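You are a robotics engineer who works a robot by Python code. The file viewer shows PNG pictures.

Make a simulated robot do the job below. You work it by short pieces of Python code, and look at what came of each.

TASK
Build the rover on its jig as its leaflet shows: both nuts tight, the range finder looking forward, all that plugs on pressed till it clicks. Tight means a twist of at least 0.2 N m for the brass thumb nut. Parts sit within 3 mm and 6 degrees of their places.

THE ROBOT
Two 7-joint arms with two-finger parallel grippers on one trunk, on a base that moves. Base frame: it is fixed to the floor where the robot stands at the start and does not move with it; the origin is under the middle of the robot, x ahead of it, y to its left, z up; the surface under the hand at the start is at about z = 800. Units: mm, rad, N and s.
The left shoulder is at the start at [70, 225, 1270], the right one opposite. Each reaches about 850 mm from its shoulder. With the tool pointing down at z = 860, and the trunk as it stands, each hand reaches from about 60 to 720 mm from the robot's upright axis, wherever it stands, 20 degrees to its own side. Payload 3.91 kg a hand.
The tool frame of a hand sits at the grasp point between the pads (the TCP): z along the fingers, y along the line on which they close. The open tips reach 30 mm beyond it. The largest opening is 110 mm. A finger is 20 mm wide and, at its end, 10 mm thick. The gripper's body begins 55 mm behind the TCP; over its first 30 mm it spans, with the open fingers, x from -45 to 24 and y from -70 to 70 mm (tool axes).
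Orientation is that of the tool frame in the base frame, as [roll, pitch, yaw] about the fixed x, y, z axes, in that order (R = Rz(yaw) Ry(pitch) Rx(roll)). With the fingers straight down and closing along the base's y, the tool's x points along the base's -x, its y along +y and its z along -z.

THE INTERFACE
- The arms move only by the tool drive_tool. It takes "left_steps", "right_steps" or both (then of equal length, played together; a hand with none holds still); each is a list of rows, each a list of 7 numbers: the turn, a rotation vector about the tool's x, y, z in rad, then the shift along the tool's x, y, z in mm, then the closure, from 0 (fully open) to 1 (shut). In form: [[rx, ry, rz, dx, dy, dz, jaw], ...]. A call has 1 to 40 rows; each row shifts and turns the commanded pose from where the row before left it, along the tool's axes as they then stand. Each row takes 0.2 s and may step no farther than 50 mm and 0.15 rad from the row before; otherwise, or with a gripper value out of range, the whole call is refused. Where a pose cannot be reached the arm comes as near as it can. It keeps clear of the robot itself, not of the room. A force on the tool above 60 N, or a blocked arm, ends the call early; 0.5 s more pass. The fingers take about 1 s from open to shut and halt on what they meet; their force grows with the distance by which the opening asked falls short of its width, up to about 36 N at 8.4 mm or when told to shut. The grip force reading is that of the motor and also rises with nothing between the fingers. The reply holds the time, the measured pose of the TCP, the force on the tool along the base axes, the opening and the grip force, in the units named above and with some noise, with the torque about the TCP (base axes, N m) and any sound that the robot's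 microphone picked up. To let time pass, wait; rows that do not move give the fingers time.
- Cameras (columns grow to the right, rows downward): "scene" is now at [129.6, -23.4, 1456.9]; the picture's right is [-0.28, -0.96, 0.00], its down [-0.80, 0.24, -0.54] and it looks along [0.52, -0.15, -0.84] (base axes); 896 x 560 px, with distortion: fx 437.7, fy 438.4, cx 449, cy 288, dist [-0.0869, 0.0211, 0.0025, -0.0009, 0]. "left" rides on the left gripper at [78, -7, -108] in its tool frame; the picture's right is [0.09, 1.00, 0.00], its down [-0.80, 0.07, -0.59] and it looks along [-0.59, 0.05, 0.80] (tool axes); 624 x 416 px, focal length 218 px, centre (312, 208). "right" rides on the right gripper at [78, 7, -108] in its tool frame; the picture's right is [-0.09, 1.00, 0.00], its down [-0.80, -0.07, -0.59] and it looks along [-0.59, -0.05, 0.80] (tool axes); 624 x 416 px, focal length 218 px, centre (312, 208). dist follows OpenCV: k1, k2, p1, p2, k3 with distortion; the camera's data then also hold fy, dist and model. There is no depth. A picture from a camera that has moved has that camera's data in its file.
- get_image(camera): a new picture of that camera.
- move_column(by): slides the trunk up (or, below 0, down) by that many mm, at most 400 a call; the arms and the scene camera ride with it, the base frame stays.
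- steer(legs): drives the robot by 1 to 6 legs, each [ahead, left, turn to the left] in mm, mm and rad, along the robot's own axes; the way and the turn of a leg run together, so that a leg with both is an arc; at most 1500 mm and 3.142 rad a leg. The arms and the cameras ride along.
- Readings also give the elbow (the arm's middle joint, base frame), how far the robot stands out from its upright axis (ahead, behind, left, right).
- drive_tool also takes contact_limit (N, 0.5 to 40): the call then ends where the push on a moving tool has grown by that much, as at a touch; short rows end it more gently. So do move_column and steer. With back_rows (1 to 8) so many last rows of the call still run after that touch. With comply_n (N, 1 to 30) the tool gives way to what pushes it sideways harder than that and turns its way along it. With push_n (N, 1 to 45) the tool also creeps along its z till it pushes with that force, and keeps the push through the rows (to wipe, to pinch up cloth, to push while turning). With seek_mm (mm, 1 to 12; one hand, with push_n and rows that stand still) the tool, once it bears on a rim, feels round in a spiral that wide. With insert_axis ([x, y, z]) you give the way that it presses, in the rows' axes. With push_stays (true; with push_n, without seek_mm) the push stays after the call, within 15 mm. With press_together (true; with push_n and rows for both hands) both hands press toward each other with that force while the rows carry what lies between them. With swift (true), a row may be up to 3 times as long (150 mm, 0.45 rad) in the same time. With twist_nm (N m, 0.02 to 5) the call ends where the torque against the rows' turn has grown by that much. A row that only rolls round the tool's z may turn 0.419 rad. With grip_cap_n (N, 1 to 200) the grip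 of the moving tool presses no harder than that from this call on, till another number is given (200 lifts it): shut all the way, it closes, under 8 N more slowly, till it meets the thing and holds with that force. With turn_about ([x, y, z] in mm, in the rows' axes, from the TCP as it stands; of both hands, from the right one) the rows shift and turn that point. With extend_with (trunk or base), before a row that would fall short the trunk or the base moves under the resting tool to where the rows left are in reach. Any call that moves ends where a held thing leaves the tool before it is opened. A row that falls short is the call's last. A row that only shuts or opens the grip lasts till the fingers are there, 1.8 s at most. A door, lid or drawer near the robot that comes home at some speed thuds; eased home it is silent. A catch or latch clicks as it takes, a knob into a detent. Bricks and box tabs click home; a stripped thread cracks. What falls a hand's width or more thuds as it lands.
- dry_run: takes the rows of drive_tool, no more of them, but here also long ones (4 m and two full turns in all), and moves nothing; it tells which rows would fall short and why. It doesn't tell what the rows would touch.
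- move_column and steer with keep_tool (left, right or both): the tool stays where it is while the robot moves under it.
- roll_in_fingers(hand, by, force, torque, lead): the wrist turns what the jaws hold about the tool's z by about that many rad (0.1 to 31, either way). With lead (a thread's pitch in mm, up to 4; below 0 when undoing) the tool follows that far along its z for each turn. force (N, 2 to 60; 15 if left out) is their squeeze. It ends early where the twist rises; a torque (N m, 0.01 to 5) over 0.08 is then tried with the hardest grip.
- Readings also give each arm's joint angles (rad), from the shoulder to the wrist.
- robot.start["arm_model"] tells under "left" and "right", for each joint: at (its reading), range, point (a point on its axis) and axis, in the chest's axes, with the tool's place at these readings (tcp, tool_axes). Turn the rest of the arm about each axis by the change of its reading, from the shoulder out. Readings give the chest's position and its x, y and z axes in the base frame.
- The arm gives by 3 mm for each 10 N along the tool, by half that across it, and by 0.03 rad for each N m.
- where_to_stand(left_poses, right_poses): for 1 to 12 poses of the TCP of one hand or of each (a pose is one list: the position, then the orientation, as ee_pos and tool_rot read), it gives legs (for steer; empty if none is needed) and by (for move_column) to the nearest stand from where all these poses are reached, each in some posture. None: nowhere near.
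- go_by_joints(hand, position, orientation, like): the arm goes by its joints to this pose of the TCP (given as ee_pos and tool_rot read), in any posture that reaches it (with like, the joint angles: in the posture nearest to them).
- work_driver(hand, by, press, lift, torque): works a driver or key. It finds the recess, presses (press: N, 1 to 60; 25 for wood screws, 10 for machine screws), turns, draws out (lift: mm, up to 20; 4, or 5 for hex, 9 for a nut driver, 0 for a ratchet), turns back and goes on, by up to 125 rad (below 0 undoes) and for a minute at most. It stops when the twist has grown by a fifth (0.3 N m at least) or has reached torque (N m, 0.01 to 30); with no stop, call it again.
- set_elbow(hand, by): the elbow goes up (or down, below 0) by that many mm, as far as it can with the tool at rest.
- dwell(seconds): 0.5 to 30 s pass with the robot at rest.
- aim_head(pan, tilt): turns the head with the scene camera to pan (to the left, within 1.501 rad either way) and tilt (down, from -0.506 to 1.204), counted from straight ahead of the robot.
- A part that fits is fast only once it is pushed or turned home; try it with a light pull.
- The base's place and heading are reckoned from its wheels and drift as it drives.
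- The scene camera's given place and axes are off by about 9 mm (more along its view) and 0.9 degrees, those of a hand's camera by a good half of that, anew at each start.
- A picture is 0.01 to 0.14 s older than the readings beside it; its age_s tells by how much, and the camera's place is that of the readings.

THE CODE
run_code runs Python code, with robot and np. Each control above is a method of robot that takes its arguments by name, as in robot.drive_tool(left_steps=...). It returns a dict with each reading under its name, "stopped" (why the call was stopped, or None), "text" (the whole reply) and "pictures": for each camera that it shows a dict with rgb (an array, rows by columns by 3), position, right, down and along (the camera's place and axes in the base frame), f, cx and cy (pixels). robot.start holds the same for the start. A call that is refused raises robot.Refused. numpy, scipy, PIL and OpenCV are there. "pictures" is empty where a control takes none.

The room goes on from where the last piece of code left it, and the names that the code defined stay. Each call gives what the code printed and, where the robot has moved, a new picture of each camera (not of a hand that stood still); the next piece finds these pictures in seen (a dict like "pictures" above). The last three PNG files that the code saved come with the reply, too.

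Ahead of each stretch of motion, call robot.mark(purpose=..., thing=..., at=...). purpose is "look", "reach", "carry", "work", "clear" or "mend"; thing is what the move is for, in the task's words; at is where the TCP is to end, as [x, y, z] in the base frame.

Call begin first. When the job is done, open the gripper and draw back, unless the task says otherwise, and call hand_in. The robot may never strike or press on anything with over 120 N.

Request:
begin()

```text
The code runs in /workdir/runs/start0.
t: 0.0
left_ee_pos: [497.2, 117.4, 1122.3]
left_tool_rot: [3.141, -0.001, 3.141]
left_wrist_force: [-0.7, 0.0, 0.5]
left_ft_torque: [-0.04, 0.0, 0.0]
left_finger_gap: 110.0
left_grasp_force: 0.0
left_joint angles: [2.093, 0.482, -1.901, 1.651, -1.461, 0.449, 2.69]
left_elbow: [309.8, 349.1, 1399.5]
right_ee_pos: [390.9, -331.0, 1090.4]
right_tool_rot: [-3.14, -0.002, 3.141]
right_wrist_force: [-0.6, -0.2, 0.4]
right_ft_torque: [0.02, 0.02, -0.02]
right_finger_gap: 110.0
right_grasp_force: 0.1
right_joint angles: [-0.368, 2.089, 0.443, 2.138, -1.314, 0.412, 2.402]
right_elbow: [143.5, -480.9, 1407.5]
trunk travel left (down, up): [-765.0, 175.0]
robot x, y, heading: [0.8, 1.7, 0.001]
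stands out: [547.0, 265.0, 419.0, 563.0]
chest position: [5.2, -1.3, 1269.7]
chest axes: [[1.0, 0.0, -0.0038], [0.0, 1.0, 0.001], [0.0038, -0.001, 1.0]]
head pan, tilt: [-0.288, 0.991]
at 0 s; pictures: scene, right, left
```

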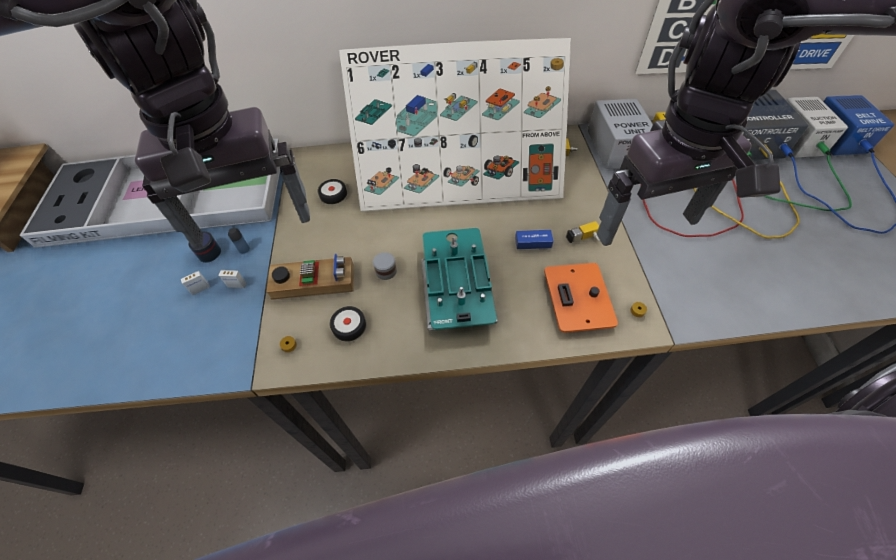

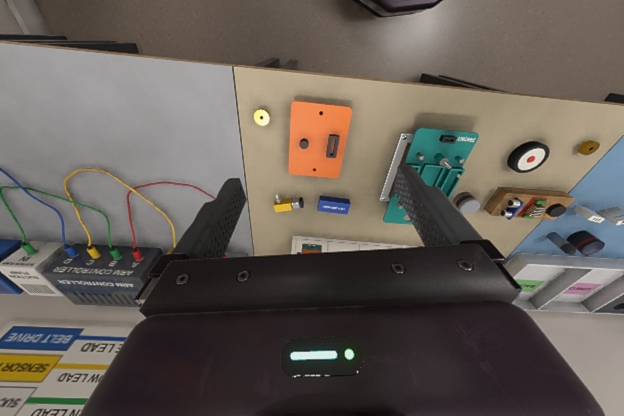

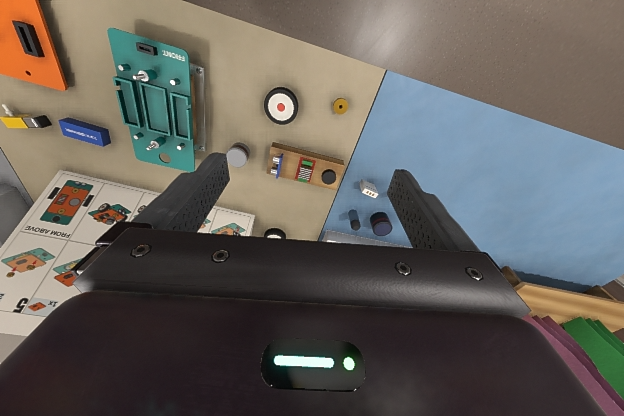

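```python
from PIL import Image
import cv2, json
S=robot.start
print(S.keys())
for k,v in S['pictures'].items():
    print(k,{a:(b if a!='rgb' else b.shape) for a,b in v.items()})
print(S['arm_model'])
def crop(p,box,s,name):
    im=Image.fromarray(p['rgb'] if isinstance(p,dict) else p).crop(box)
    im=im.resize((int(im.width*s),int(im.height*s)),Image.LANCZOS); im.save(name); 
sc=S['pictures']['scene']
crop(sc,(330,30,590,220),5,'a.png')
crop(sc,(250,160,480,370),5,'b.png')
crop(sc,(410,170,680,350),5,'c.png')
```

```text
dict_keys(['stopped', 'text', 't', 'left_ee_pos', 'left_tool_rot', 'left_wrist_force', 'left_ft_torque', 'left_finger_gap', 'left_grasp_force', 'left_joint angles', 'left_elbow', 'right_ee_pos', 'right_tool_rot', 'right_wrist_force', 'right_ft_torque', 'right_finger_gap', 'right_grasp_force', 'right_joint angles', 'right_elbow', 'trunk travel left (down, up)', 'robot x, y, heading', 'stands out', 'chest position', 'chest axes', 'head pan, tilt', 'pictures', 'arm_model'])
scene {'position': array([ 129.6,  -23.4, 1456.9]), 'right': array([-2.836e-01, -9.590e-01,  1.000e-04]), 'down': array([-0.8044,  0.2378, -0.5445]), 'along': array([ 0.5221, -0.1545, -0.8388]), 'f': 437.7, 'cx': 449.0, 'cy': 288.0, 'fy': 438.4, 'dist': array([-0.0869,  0.0211,  0.0025, -0.0009,  0.    ]), 'model': 'radial', 'age_s': 0.03, 'rgb': (560, 896, 3)}
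right {'position': array([ 313.2, -322.7, 1199.6]), 'right': array([0.0884, 0.9961, 0.0021]), 'down': array([ 0.8018, -0.0724,  0.5932]), 'along': array([ 0.5912, -0.0507, -0.805 ]), 'f': 218.2, 'cx': 312.0, 'cy': 208.0, 'age_s': 0.033, 'rgb': (416, 624, 3)}
left {'position': array([ 420.6,  110.9, 1231.1]), 'right': array([-0.0888,  0.996 ,  0.0039]), 'down': array([0.8013, 0.0691, 0.5942]), 'along': array([ 0.5916,  0.0559, -0.8043]), 'f': 218.2, 'cx': 312.0, 'cy': 208.0, 'age_s': 0.049, 'rgb': (416, 624, 3)}
{'left': {'at': [2.09282, 0.48101, -1.89997, 1.65143, -1.46136, 0.4482, 2.68973], 'range': [[-1.15192, 2.96706], [-0.40143, 2.56563], [-2.56563, 2.56563], [0.03491, 2.51327], [-1.46608, 1.46608], [-2.00713, 2.00713], [-3.00197, 3.00197]], 'point': [[65.2, 156.3, 0.3], [65.2, 226.3, 0.2], [134.2, 267.9, 40.2], [306.0, 348.4, 132.4], [458.3, 107.3, 114.2], [487.9, 121.5, 46.8], [488.3, 121.5, -8.2]], 'axis': [[0.0, -1.0, 0.001], [-0.5019, 0.0009, 0.8649], [-0.7668, -0.4631, -0.4445], [0.3455, 0.2857, -0.8938], [-0.8078, -0.3941, -0.4383], [-0.4369, 0.8995, -0.0035], [-0.0064, 0.0008, 1.0]], 'slides': [False, False, False, False, False, False, False], 'tcp': [489.1, 121.3, -143.2], 'tool_axes': [[-1.0, -0.0002, -0.0064], [-0.0002, 1.0, -0.0008], [0.0064, -0.0008, -1.0]]}, 'right': {'at': [-0.36844, 2.08986, 0.44296, 2.13803, -1.31476, 0.41155, 2.40175], 'range': [[-1.15192, 2.96706], [-0.40143, 2.56563], [-2.56563, 2.56563], [0.03491, 2.51327], [-1.46608, 1.46608], [-2.00713, 2.00713], [-3.00197, 3.00197]], 'point': [[65.2, -153.7, 0.6], [65.2, -223.7, 0.7], [81.1, -301.8, 42.5], [137.8, -479.8, 140.5], [358.9, -308.2, 83.6], [381.6, -328.5, 15.0], [381.9, -328.6, -40.0]], 'axis': [[0.0, -1.0, 0.001], [-0.9343, 0.0004, 0.3565], [0.1769, -0.8678, 0.4644], [-0.1208, 0.4491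, 0.8853], [0.674, -0.6176, 0.4053], [0.6744, 0.7383, 0.0036], [0.0066, -0.0012, -1.0]], 'slides': [False, False, False, False, False, False, False], 'tcp': [382.8, -328.7, -175.0], 'tool_axes': [[-1.0, 0.0004, -0.0066], [0.0004, 1.0, -0.0012], [0.0066, -0.0012, -1.0]]}}
at 0 s; pictures: a.png, b.png, c.png
```

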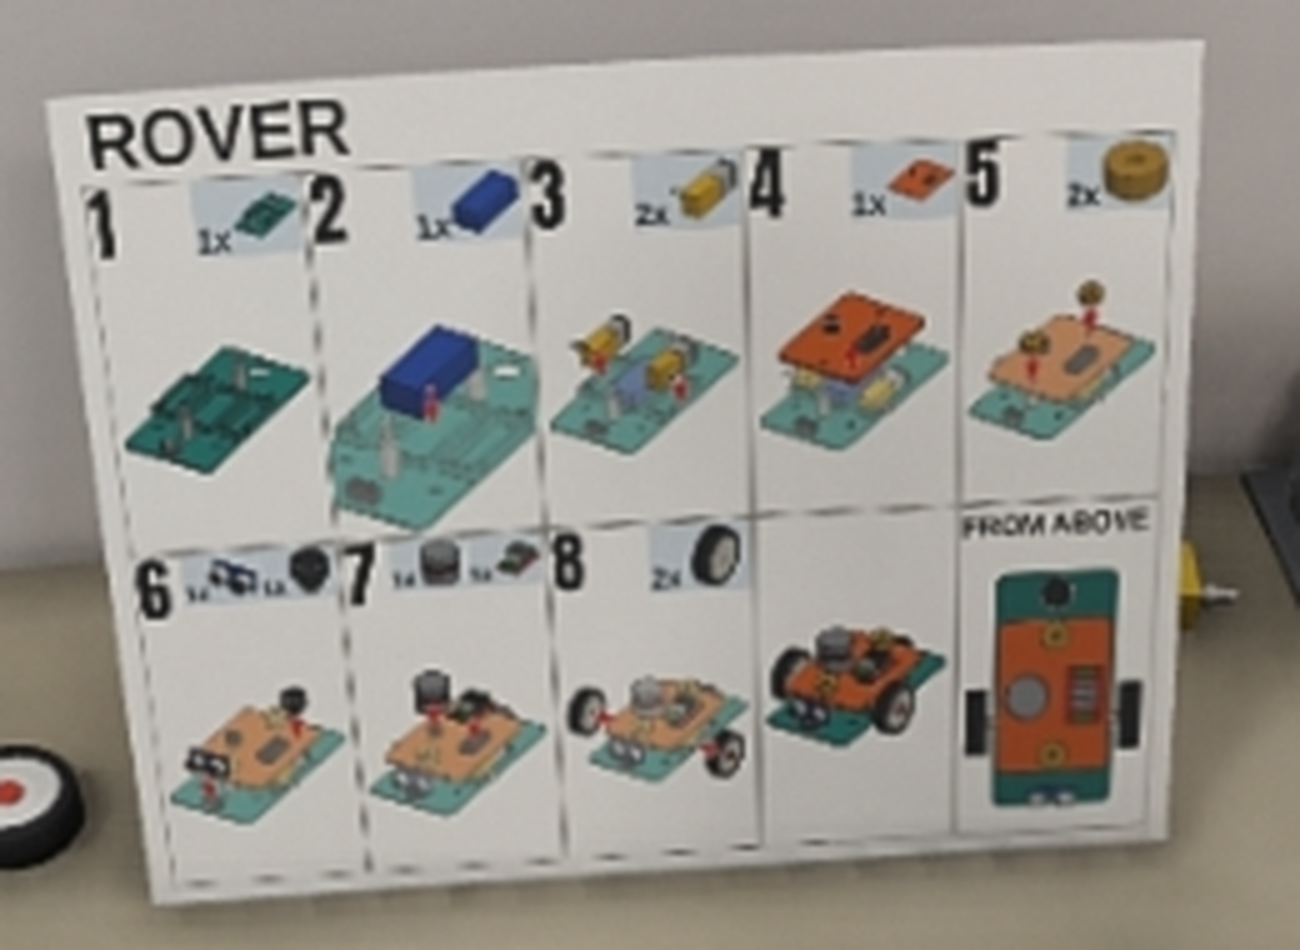

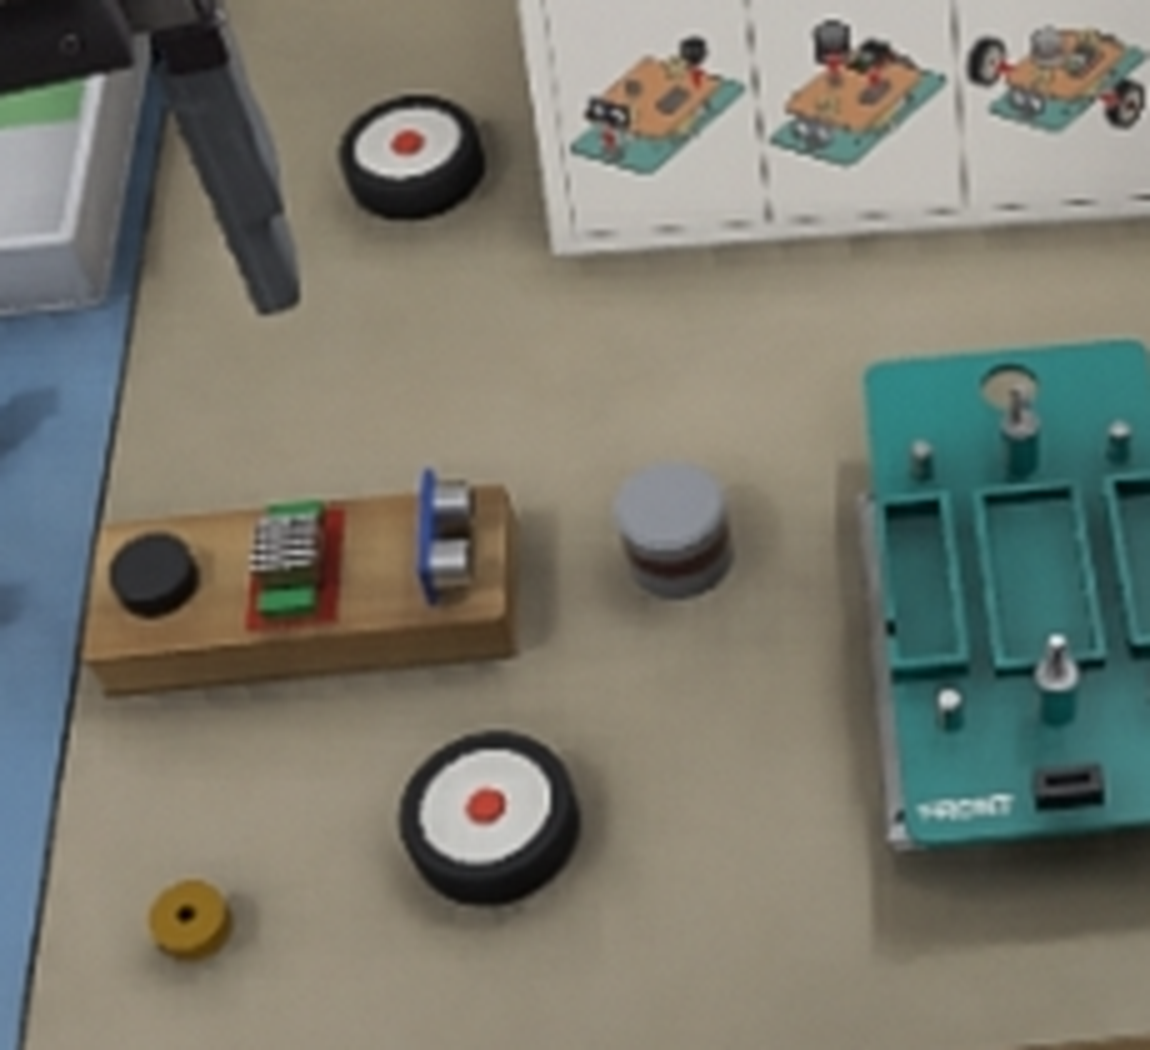

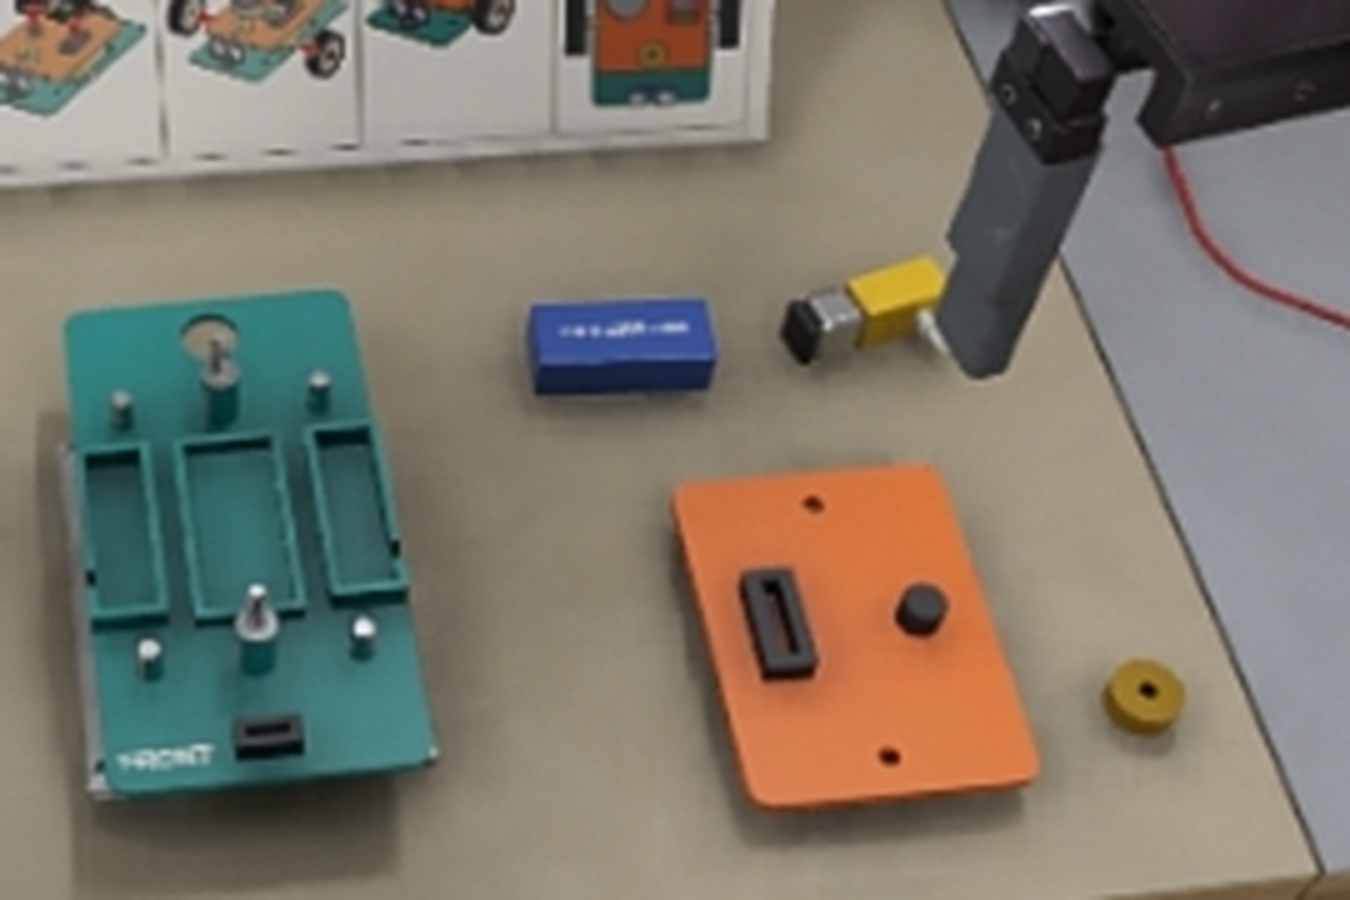

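```python
def avg(cam,n=6):
    ps=[robot.get_image(camera=cam) for _ in range(n)]
    ps=[p['pictures'][cam] for p in ps]
    p=dict(ps[-1]); p['rgb']=np.mean([q['rgb'].astype(float) for q in ps],0).round().astype(np.uint8)
    return p,ps
r=robot.get_image(camera='left'); print(r.keys()); print(r['text'])
P0={}
for c in ['scene','left','right']:
    P0[c],ps=avg(c)
    print([q['position'] for q in ps])
def crop180(p,box,s,name):
    im=Image.fromarray(p['rgb']).crop(box)
    im=im.resize((int(im.width*s),int(im.height*s)),Image.LANCZOS).rotate(180); im.save(name)
crop(P0['left'],(0,0,400,330),3.5,'a.png')
crop(P0['right'],(230,80,624,270),4,'b.png')
crop(P0['scene'],(330,30,620,220),5,'c.png')
```

```text
dict_keys(['stopped', 'text', 'taken', 'pictures'])
taken
[array([ 129.6,  -23.4, 1456.9]), array([ 129.6,  -23.4, 1456.9]), array([ 129.6,  -23.4, 1456.9]), array([ 129.6,  -23.4, 1456.9]), array([ 129.6,  -23.4, 1456.9]), array([ 129.6,  -23.4, 1456.9])]
[array([ 420.6,  110.9, 1231.1]), array([ 420.6,  110.9, 1231.1]), array([ 420.6,  110.9, 1231.1]), array([ 420.6,  110.9, 1231.1]), array([ 420.6,  110.9, 1231.1]), array([ 420.6,  110.9, 1231.1])]
[array([ 313.2, -322.7, 1199.6]), array([ 313.2, -322.7, 1199.6]), array([ 313.2, -322.7, 1199.6]), array([ 313.2, -322.7, 1199.6]), array([ 313.2, -322.7, 1199.6]), array([ 313.2, -322.7, 1199.6])]
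at 0 s; pictures: a.png, b.png, c.png
```

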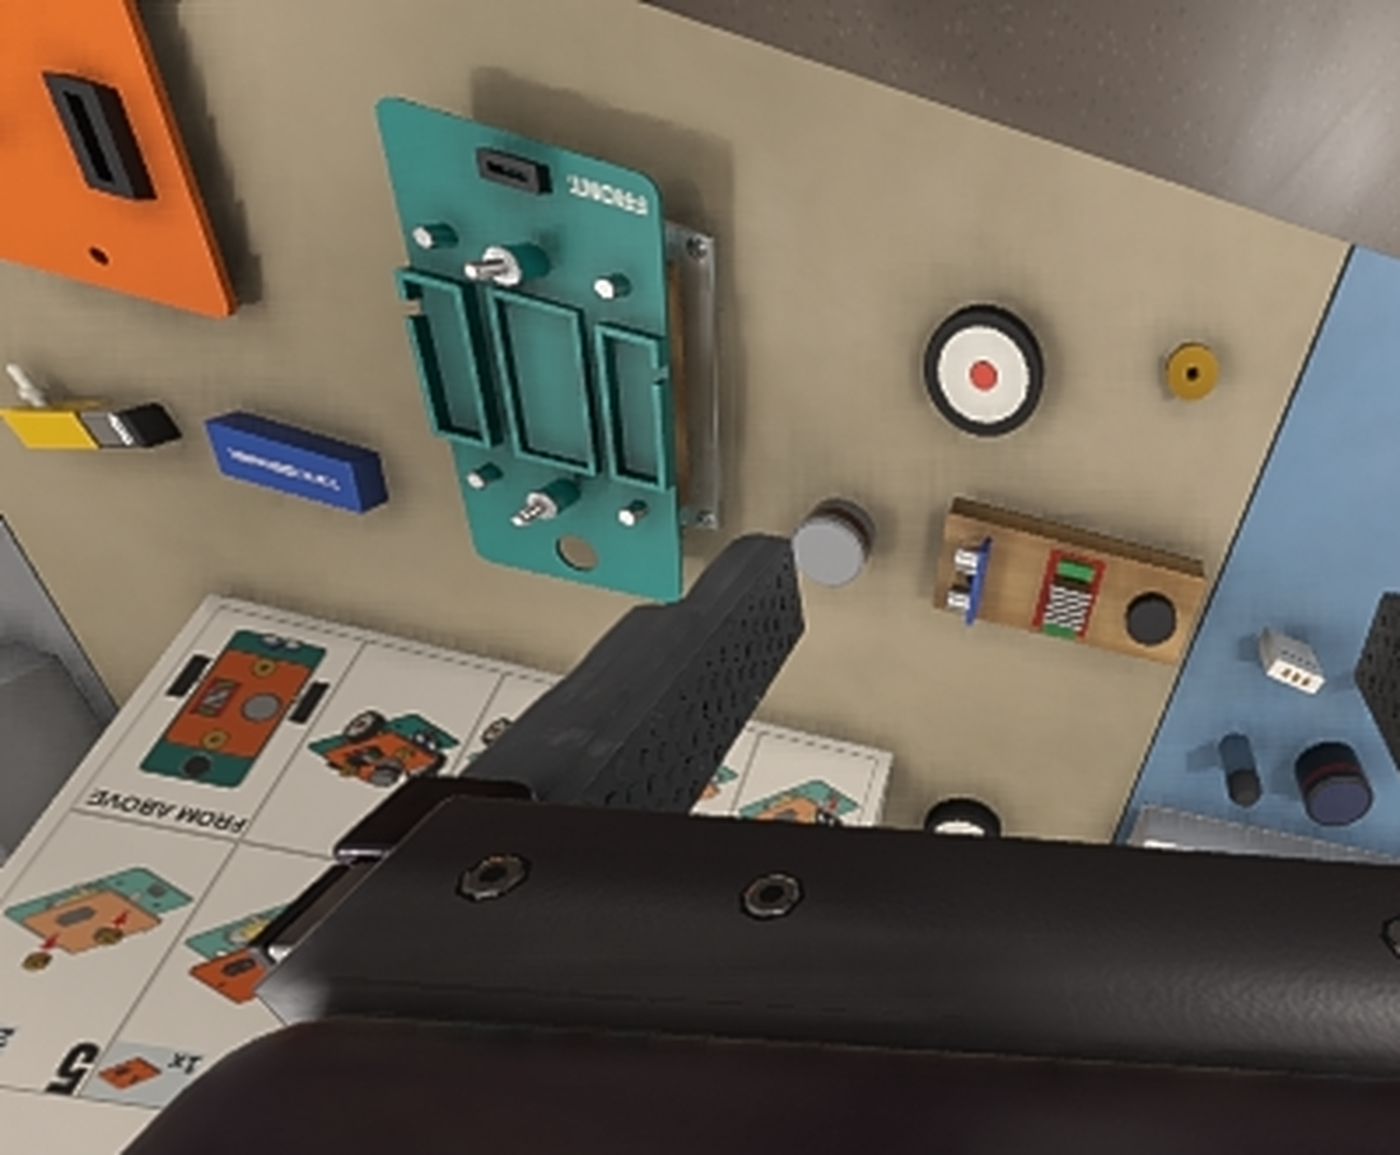

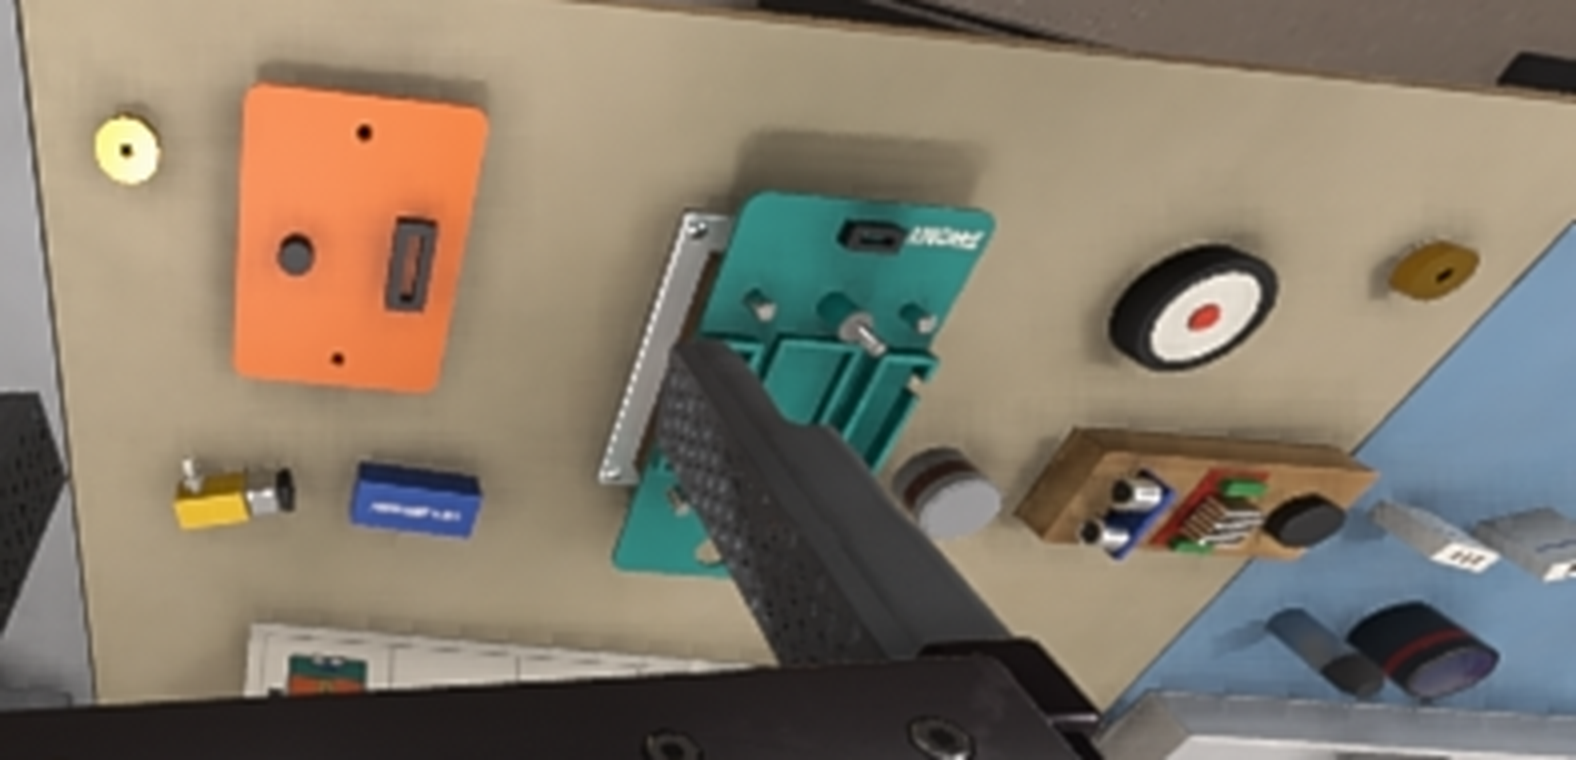

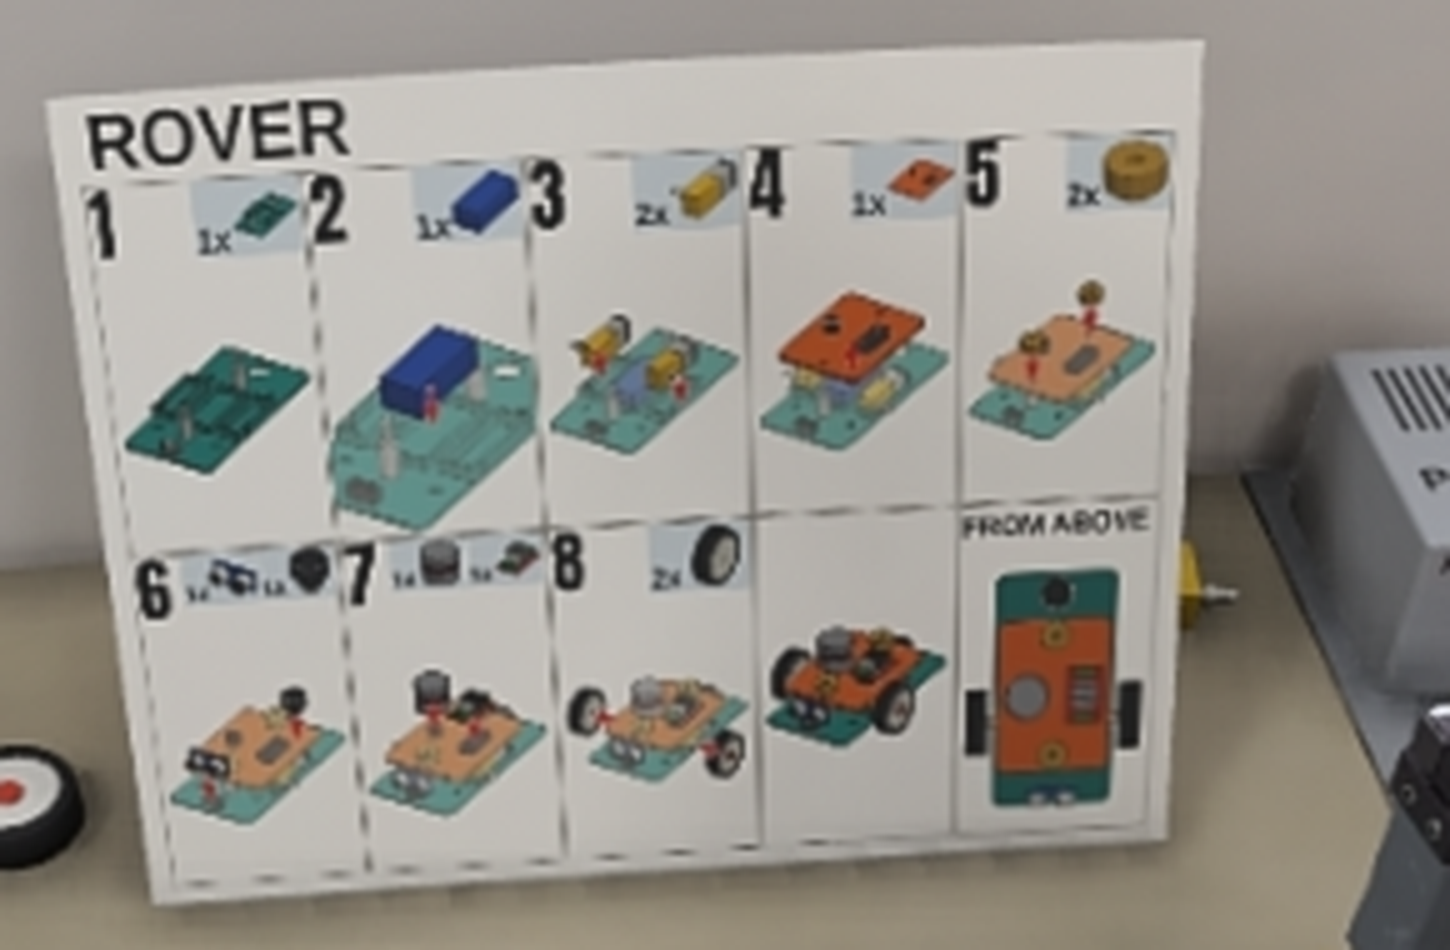

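```python
from scipy.spatial.transform import Rotation as Rot
from scipy.optimize import least_squares
np.set_printoptions(precision=2,suppress=True,linewidth=160)
CAL={c:np.zeros(6) for c in ['scene','left','right']}  # rotvec(cam axes), shift(cam axes)
V={}  # views
def addview(name,cam,p):
    q=dict(p); q['cam']=cam; V[name]=q; return q
for c in P0: addview(c[0]+'0',c,P0[c])
def campose(v,cal=None):
    cal=(cal or CAL)[v['cam']]
    R=np.array([v['right'],v['down'],v['along']]).T
    U,_,Vt=np.linalg.svd(R); R=U@Vt
    return R@Rot.from_rotvec(cal[:3]).as_matrix(), v['position']+R@cal[3:]
def proj(v,X,cal=None):
    if isinstance(v,str): v=V[v]
    R,t=campose(v,cal); Y=(np.atleast_2d(X)-t)@R
    x=Y[:,0]/Y[:,2]; y=Y[:,1]/Y[:,2]
    if 'dist' in v:
        k1,k2,p1,p2,k3=v['dist']; r2=x*x+y*y; d=1+k1*r2+k2*r2**2+k3*r2**3
        x,y=x*d+2*p1*x*y+p2*(r2+2*x*x), y*d+p1*(r2+2*y*y)+2*p2*x*y
    o=np.c_[v['f']*x+v['cx'],v.get('fy',v['f'])*y+v['cy']]
    return o[0] if np.ndim(X)==1 else o
def ray(v,uv,cal=None):
    if isinstance(v,str): v=V[v]
    R,t=campose(v,cal)
    K=np.array([[v['f'],0,v['cx']],[0,v.get('fy',v['f']),v['cy']],[0,0,1]])
    xy=cv2.undistortPoints(np.array([[uv]],float),K,np.array(v.get('dist',np.zeros(5)),float))[0,0]
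    d=R@np.r_[xy,1]; return t,d/np.linalg.norm(d)
def onz(v,uv,z):
    t,d=ray(v,uv); return t+d*(z-t[2])/d[2]
def tri(obs,cal=None):
    A=np.zeros((3,3));b=np.zeros(3)
    for v,uv in obs.items():
        t,d=ray(v,uv,cal); M=np.eye(3)-np.outer(d,d); A+=M;b+=M@t
    return np.linalg.solve(A,b)
sb=lambda x,y:(250+x/5,160+y/5); scc=lambda x,y:(410+x/5,170+y/5)
la=lambda x,y:(x/3.5,y/3.5); rb=lambda x,y:(230+x/4,80+y/4)
OBS={
'nutL':{'s0':sb(186,914),'l0':la(1192,373),'r0':rb(1444,275)},
'wh1':{'s0':sb(486,805),'l0':la(983,375),'r0':rb(1204,317)},
'nutR':{'s0':scc(1148,690),'r0':rb(126,150)},
'dh_near':{'s0':scc(889,756),'r0':rb(364,132)},
'dh_far':{'s0':scc(813,504),'r0':rb(338,358),'l0':la(98,256)},
'studF':{'s0':scc(257,592),'l0':la(472,270),'r0':rb(879,349)},
'lidar':{'s0':sb(670,507),'l0':la(829,549),'r0':rb(960,508)},
'caster':{'s0':sb(152,570),'l0':la(1151,620),'r0':rb(1310,520)},
'rearhole':{'s0':scc(209,338),'l0':la(577,551)},
'dpost':{'s0':scc(924,604),'r0':rb(295,257)},
'pinFL':{'s0':scc(149,650),'l0':la(604,288),'r0':rb(926,324)},
'pinFR':{'s0':scc(364,627),'l0':la(423,237),'r0':rb(765,311)},
'pinBL':{'s0':scc(120,400),'l0':la(627,517)},
'pinBR':{'s0':scc(319,380),'l0':la(476,479)},
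'sock':{'s0':scc(269,727),'l0':la(507,169),'r0':rb(876,239)},
'leafBR':{'s0':(330+1168/5,30+838/5),'l0':la(210,595),'r0':rb(252,624)},
'leafBL':{'s0':(330+155/5,30+905/5),'l0':la(893,752)},
}
for k,o in OBS.items():
    X=tri(o); print(k,X,[ (proj(v,X)-uv).round(1) for v,uv in o.items()])
def bundle(keys=None,sig=0.4,verbose=True,fixed={}):
    keys=[k for k in (keys or OBS) if len(OBS[k])>=2]
    cams=list(CAL)
    x0=np.r_[np.concatenate([CAL[c] for c in cams]),np.concatenate([tri(OBS[k]) for k in keys])]
    def f(x):
        cal={c:x[6*i:6*i+6] for i,c in enumerate(cams)}; r=[]
        for c in cams:
            s=1 if c=='scene' else .55
            r+=list(cal[c][:3]/(0.009*s))+list(cal[c][3:]/(np.array([4.5,4.5,7])*s))
        for j,k in enumerate(keys):
            X=x[18+3*j:21+3*j]
            for v,uv in OBS[k].items(): r+=list((proj(v,X,cal)-uv)/sig)
            if k in fixed:
                r+=list((X-fixed[k][0])/fixed[k][1])
        return np.array(r)
    s=least_squares(f,x0,loss='soft_l1',f_scale=2,x_scale='jac')
    for i,c in enumerate(cams): CAL[c]=s.x[6*i:6*i+6]
    cov=np.linalg.inv(s.jac.T@s.jac); sd=np.sqrt(np.diag(cov))
    PT={k:s.x[18+3*j:21+3*j] for j,k in enumerate(keys)}
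    if verbose:
        for i,c in enumerate(cams): print(c,np.degrees(CAL[c][:3]),CAL[c][3:],'sd',np.degrees(sd[6*i:6*i+3]),sd[6*i+3:6*i+6])
        for j,k in enumerate(keys): print(k,PT[k],'sd',sd[18+3*j:21+3*j].round(1),{v:round(float(np.linalg.norm(proj(v,PT[k])-uv)),1) for v,uv in OBS[k].items()})
    return PT
PT=bundle()
```

```text
nutL [499.09 155.13 825.69] [array([-9.9,  0.8]), array([-7.9, -0.4]), array([-1.6, -1.4])]
wh1 [508.72  54.27 828.2 ] [array([-9.4,  1.2]), array([-7.4, -0.2]), array([-2.7, -1.4])]
nutR [ 379.04 -403.11  875.91] [array([-3.9, -3.6]), array([-3.4, -5.4])]
dh_near [ 383.27 -318.08  869.1 ] [array([-2.7, -3.4]), array([-1.8, -4.6])]
dh_far [ 493.52 -341.58  828.96] [array([-9. ,  2.2]), array([-4.5, -1.3]), array([-9.3, -0.6])]
studF [ 475.05 -131.88  893.51] [array([-8.5,  1.6]), array([-9.3,  0.2]), array([-4. , -2.3])]
lidar [602.67 -28.13 837.1 ] [array([-8.8,  1.5]), array([-6.6, -0.1]), array([-3. , -1.1])]
caster [624.28 150.74 843.91] [array([-9.4,  1. ]), array([-6.8, -1.4]), array([-1.8,  0. ])]
rearhole [ 634.6  -176.8   808.77] [array([-0.8,  3.1]), array([-1.8,  2.4])]
dpost [ 421.04 -345.48  886.15] [array([-1.9, -2.8]), array([-1.3, -3.6])]
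pinFL [480.82 -98.07 866.17] [array([-8.6,  1.6]), array([-8.3, -0.1]), array([-3.8, -1.8])]
pinFR [ 468.72 -165.39  866.97] [array([-8.6,  1.9]), array([-9.2, -0.2]), array([-4. , -1.9])]
pinBL [ 604.16 -133.38  823.75] [array([-1. ,  3.3]), array([-2. ,  2.5])]
pinBR [ 587.65 -204.07  829.51] [array([-1. ,  3.5]), array([-2.2,  2.8])]
sock [ 443.9  -126.25  863.33] [array([-8.7,  2.3]), array([-9.4,  0.5]), array([-3.7, -2.1])]
leafBR [ 675.82 -410.49  812.47] [array([-8.8,  2. ]), array([-6.7, -0.2]), array([-4.1, -0.3])]
leafBL [846.67 -24.14 713.65] [array([-0.4,  1.9]), array([-0.7,  1.3])]
scene [-0.09 -1.41  0.19] [-6.28  2.64 -1.68] sd [0.24 0.26 0.21] [3.37 2.91 3.73]
left [ 0.18 -0.01 -0.24] [-2.19  1.88  3.24] sd [0.25 0.23 0.2 ] [2.55 2.22 3.11]
right [-0.1   0.06 -0.04] [-0.08 -1.6  -3.66] sd [0.24 0.23 0.2 ] [2.38 2.15 3.11]
nutL [500.84 166.17 823.34] sd [3.3 3.5 5.6] {'s0': 0.1, 'l0': 0.1, 'r0': 0.1}
wh1 [510.27  64.19 827.57] sd [3.3 2.9 5.2] {'s0': 0.1, 'l0': 0.0, 'r0': 0.1}
nutR [ 396.73 -413.    821.69] sd [3.1 3.7 6.2] {'s0': 0.1, 'r0': 0.1}
dh_near [ 397.08 -314.53  826.96] sd [2.9 2.9 5.4] {'s0': 0.1, 'r0': 0.0}
dh_far [ 497.24 -333.29  825.81] sd [3.3 3.1 5.4] {'s0': 0.1, 'r0': 0.2, 'l0': 0.2}
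studF [ 477.36 -122.29  892.59] sd [2.9 2.3 4.3] {'s0': 0.2, 'l0': 0.2, 'r0': 0.5}
lidar [604.81 -17.99 836.75] sd [3.8 2.6 5.1] {'s0': 0.2, 'l0': 0.4, 'r0': 0.2}
caster [627.48 162.3  842.11] sd [4.3 3.6 5.6] {'s0': 0.2, 'l0': 0.4, 'r0': 0.9}
rearhole [ 610.7  -144.76  851.08] sd [3.9 2.6 5.2] {'s0': 0.0, 'l0': 0.0}
dpost [ 442.92 -347.35  835.57] sd [3.2 3.1 5.6] {'s0': 0.1, 'r0': 0.1}
pinFL [482.91 -88.45 865.58] sd [3.  2.3 4.6] {'s0': 0.2, 'l0': 0.1, 'r0': 0.1}
pinFR [ 471.36 -156.01  865.39] sd [3.  2.3 4.6] {'s0': 0.1, 'l0': 0.0, 'r0': 0.1}
pinBL [ 583.04 -105.43  864.6 ] sd [3.7 2.5 5. ] {'s0': 0.3, 'l0': 0.3}
pinBR [ 571.04 -172.89  864.4 ] sd [3.6 2.6 4.9] {'s0': 0.1, 'l0': 0.1}
sock [ 446.05 -116.92  862.17] sd [2.8 2.3 4.6] {'s0': 0.5, 'l0': 0.5, 'r0': 0.1}
leafBR [ 680.04 -401.44  809.63] sd [4.8 3.9 5.8] {'s0': 0.3, 'l0': 0.2, 'r0': 0.2}
leafBL [762.98   2.07 810.93] sd [6.6 3.  7.2] {'s0': 0.1, 'l0': 0.2}
at 0 s; pictures: none, as the robot has not moved
```

```python
from PIL import ImageDraw
def Rof(rpy): return Rot.from_euler('xyz',rpy).as_matrix()
ST=dict(S)
def pose(h,st=None):
    st=st or ST
    return np.array(st[h+'_ee_pos'],float),Rof(st[h+'_tool_rot'])
def zoom(v,box,s,name=None,pts=None,lines=None,grid=10,rot=False):
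    if isinstance(v,str): v=V[v]
    box=[int(round(b)) for b in box]
    im=Image.fromarray(v['rgb']).crop(box); im=im.resize((int(im.width*s),int(im.height*s)),Image.BICUBIC)
    d=ImageDraw.Draw(im)
    T=lambda uv:((uv[0]-box[0])*s,(uv[1]-box[1])*s)
    if grid:
        for u in range(-(-box[0]//grid)*grid,box[2],grid):
            x=(u-box[0])*s; d.line([(x,0),(x,8)],fill=(255,255,0)); d.text((x+2,8),str(u),fill=(255,255,0))
        for w in range(-(-box[1]//grid)*grid,box[3],grid):
            y=(w-box[1])*s; d.line([(0,y),(8,y)],fill=(255,255,0)); d.text((10,y-4),str(w),fill=(255,255,0))
    for X in (pts if pts is not None else []):
        x,y=T(proj(v,np.array(X,float))); d.line([(x-5,y),(x+5,y)],fill=(255,0,255)); d.line([(x,y-5),(x,y+5)],fill=(255,0,255))
    for L in (lines or []):
        d.line([T(u) for u in proj(v,np.array(L,float))],fill=(0,255,0))
    if name: im.save(name)
    return im
def tile(ims,name,cols=None):
    cols=cols or len(ims); rows=-(-len(ims)//cols)
    w=max(i.width for i in ims);h=max(i.height for i in ims)
    o=Image.new('RGB',(w*cols,h*rows))
    for k,i in enumerate(ims): o.paste(i,((k%cols)*w,(k//cols)*h))
    o.save(name)
def fingers(h,gap=110,st=None):
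    p,R=pose(h,st); L=[]
    for sg in (1,-1):
        a,b=sg*gap/2,sg*(gap/2+10)
        L.append([p+R@np.array(q) for q in [(-10,a,30),(10,a,30),(10,b,30),(-10,b,30),(-10,a,30),(-10,a,0),(10,a,0),(10,a,30)]])
    return L
tile([zoom('l0',(170,135,250,215),9,lines=fingers('left')),zoom('l0',(370,150,450,230),9,lines=fingers('left')),
zoom('r0',(190,160,270,240),9,lines=fingers('right')),zoom('r0',(380,145,460,225),9,lines=fingers('right'))],'a.png',2)
tile([zoom('s0',(160,190,230,260),10,lines=fingers('left')),zoom('s0',(265,165,335,235),10,lines=fingers('left')),
zoom('s0',(580,185,650,255),10,lines=fingers('right')),zoom('s0',(665,165,735,235),10,lines=fingers('right'))],'b.png',2)
```

```text
at 0 s; pictures: a.png, b.png
```

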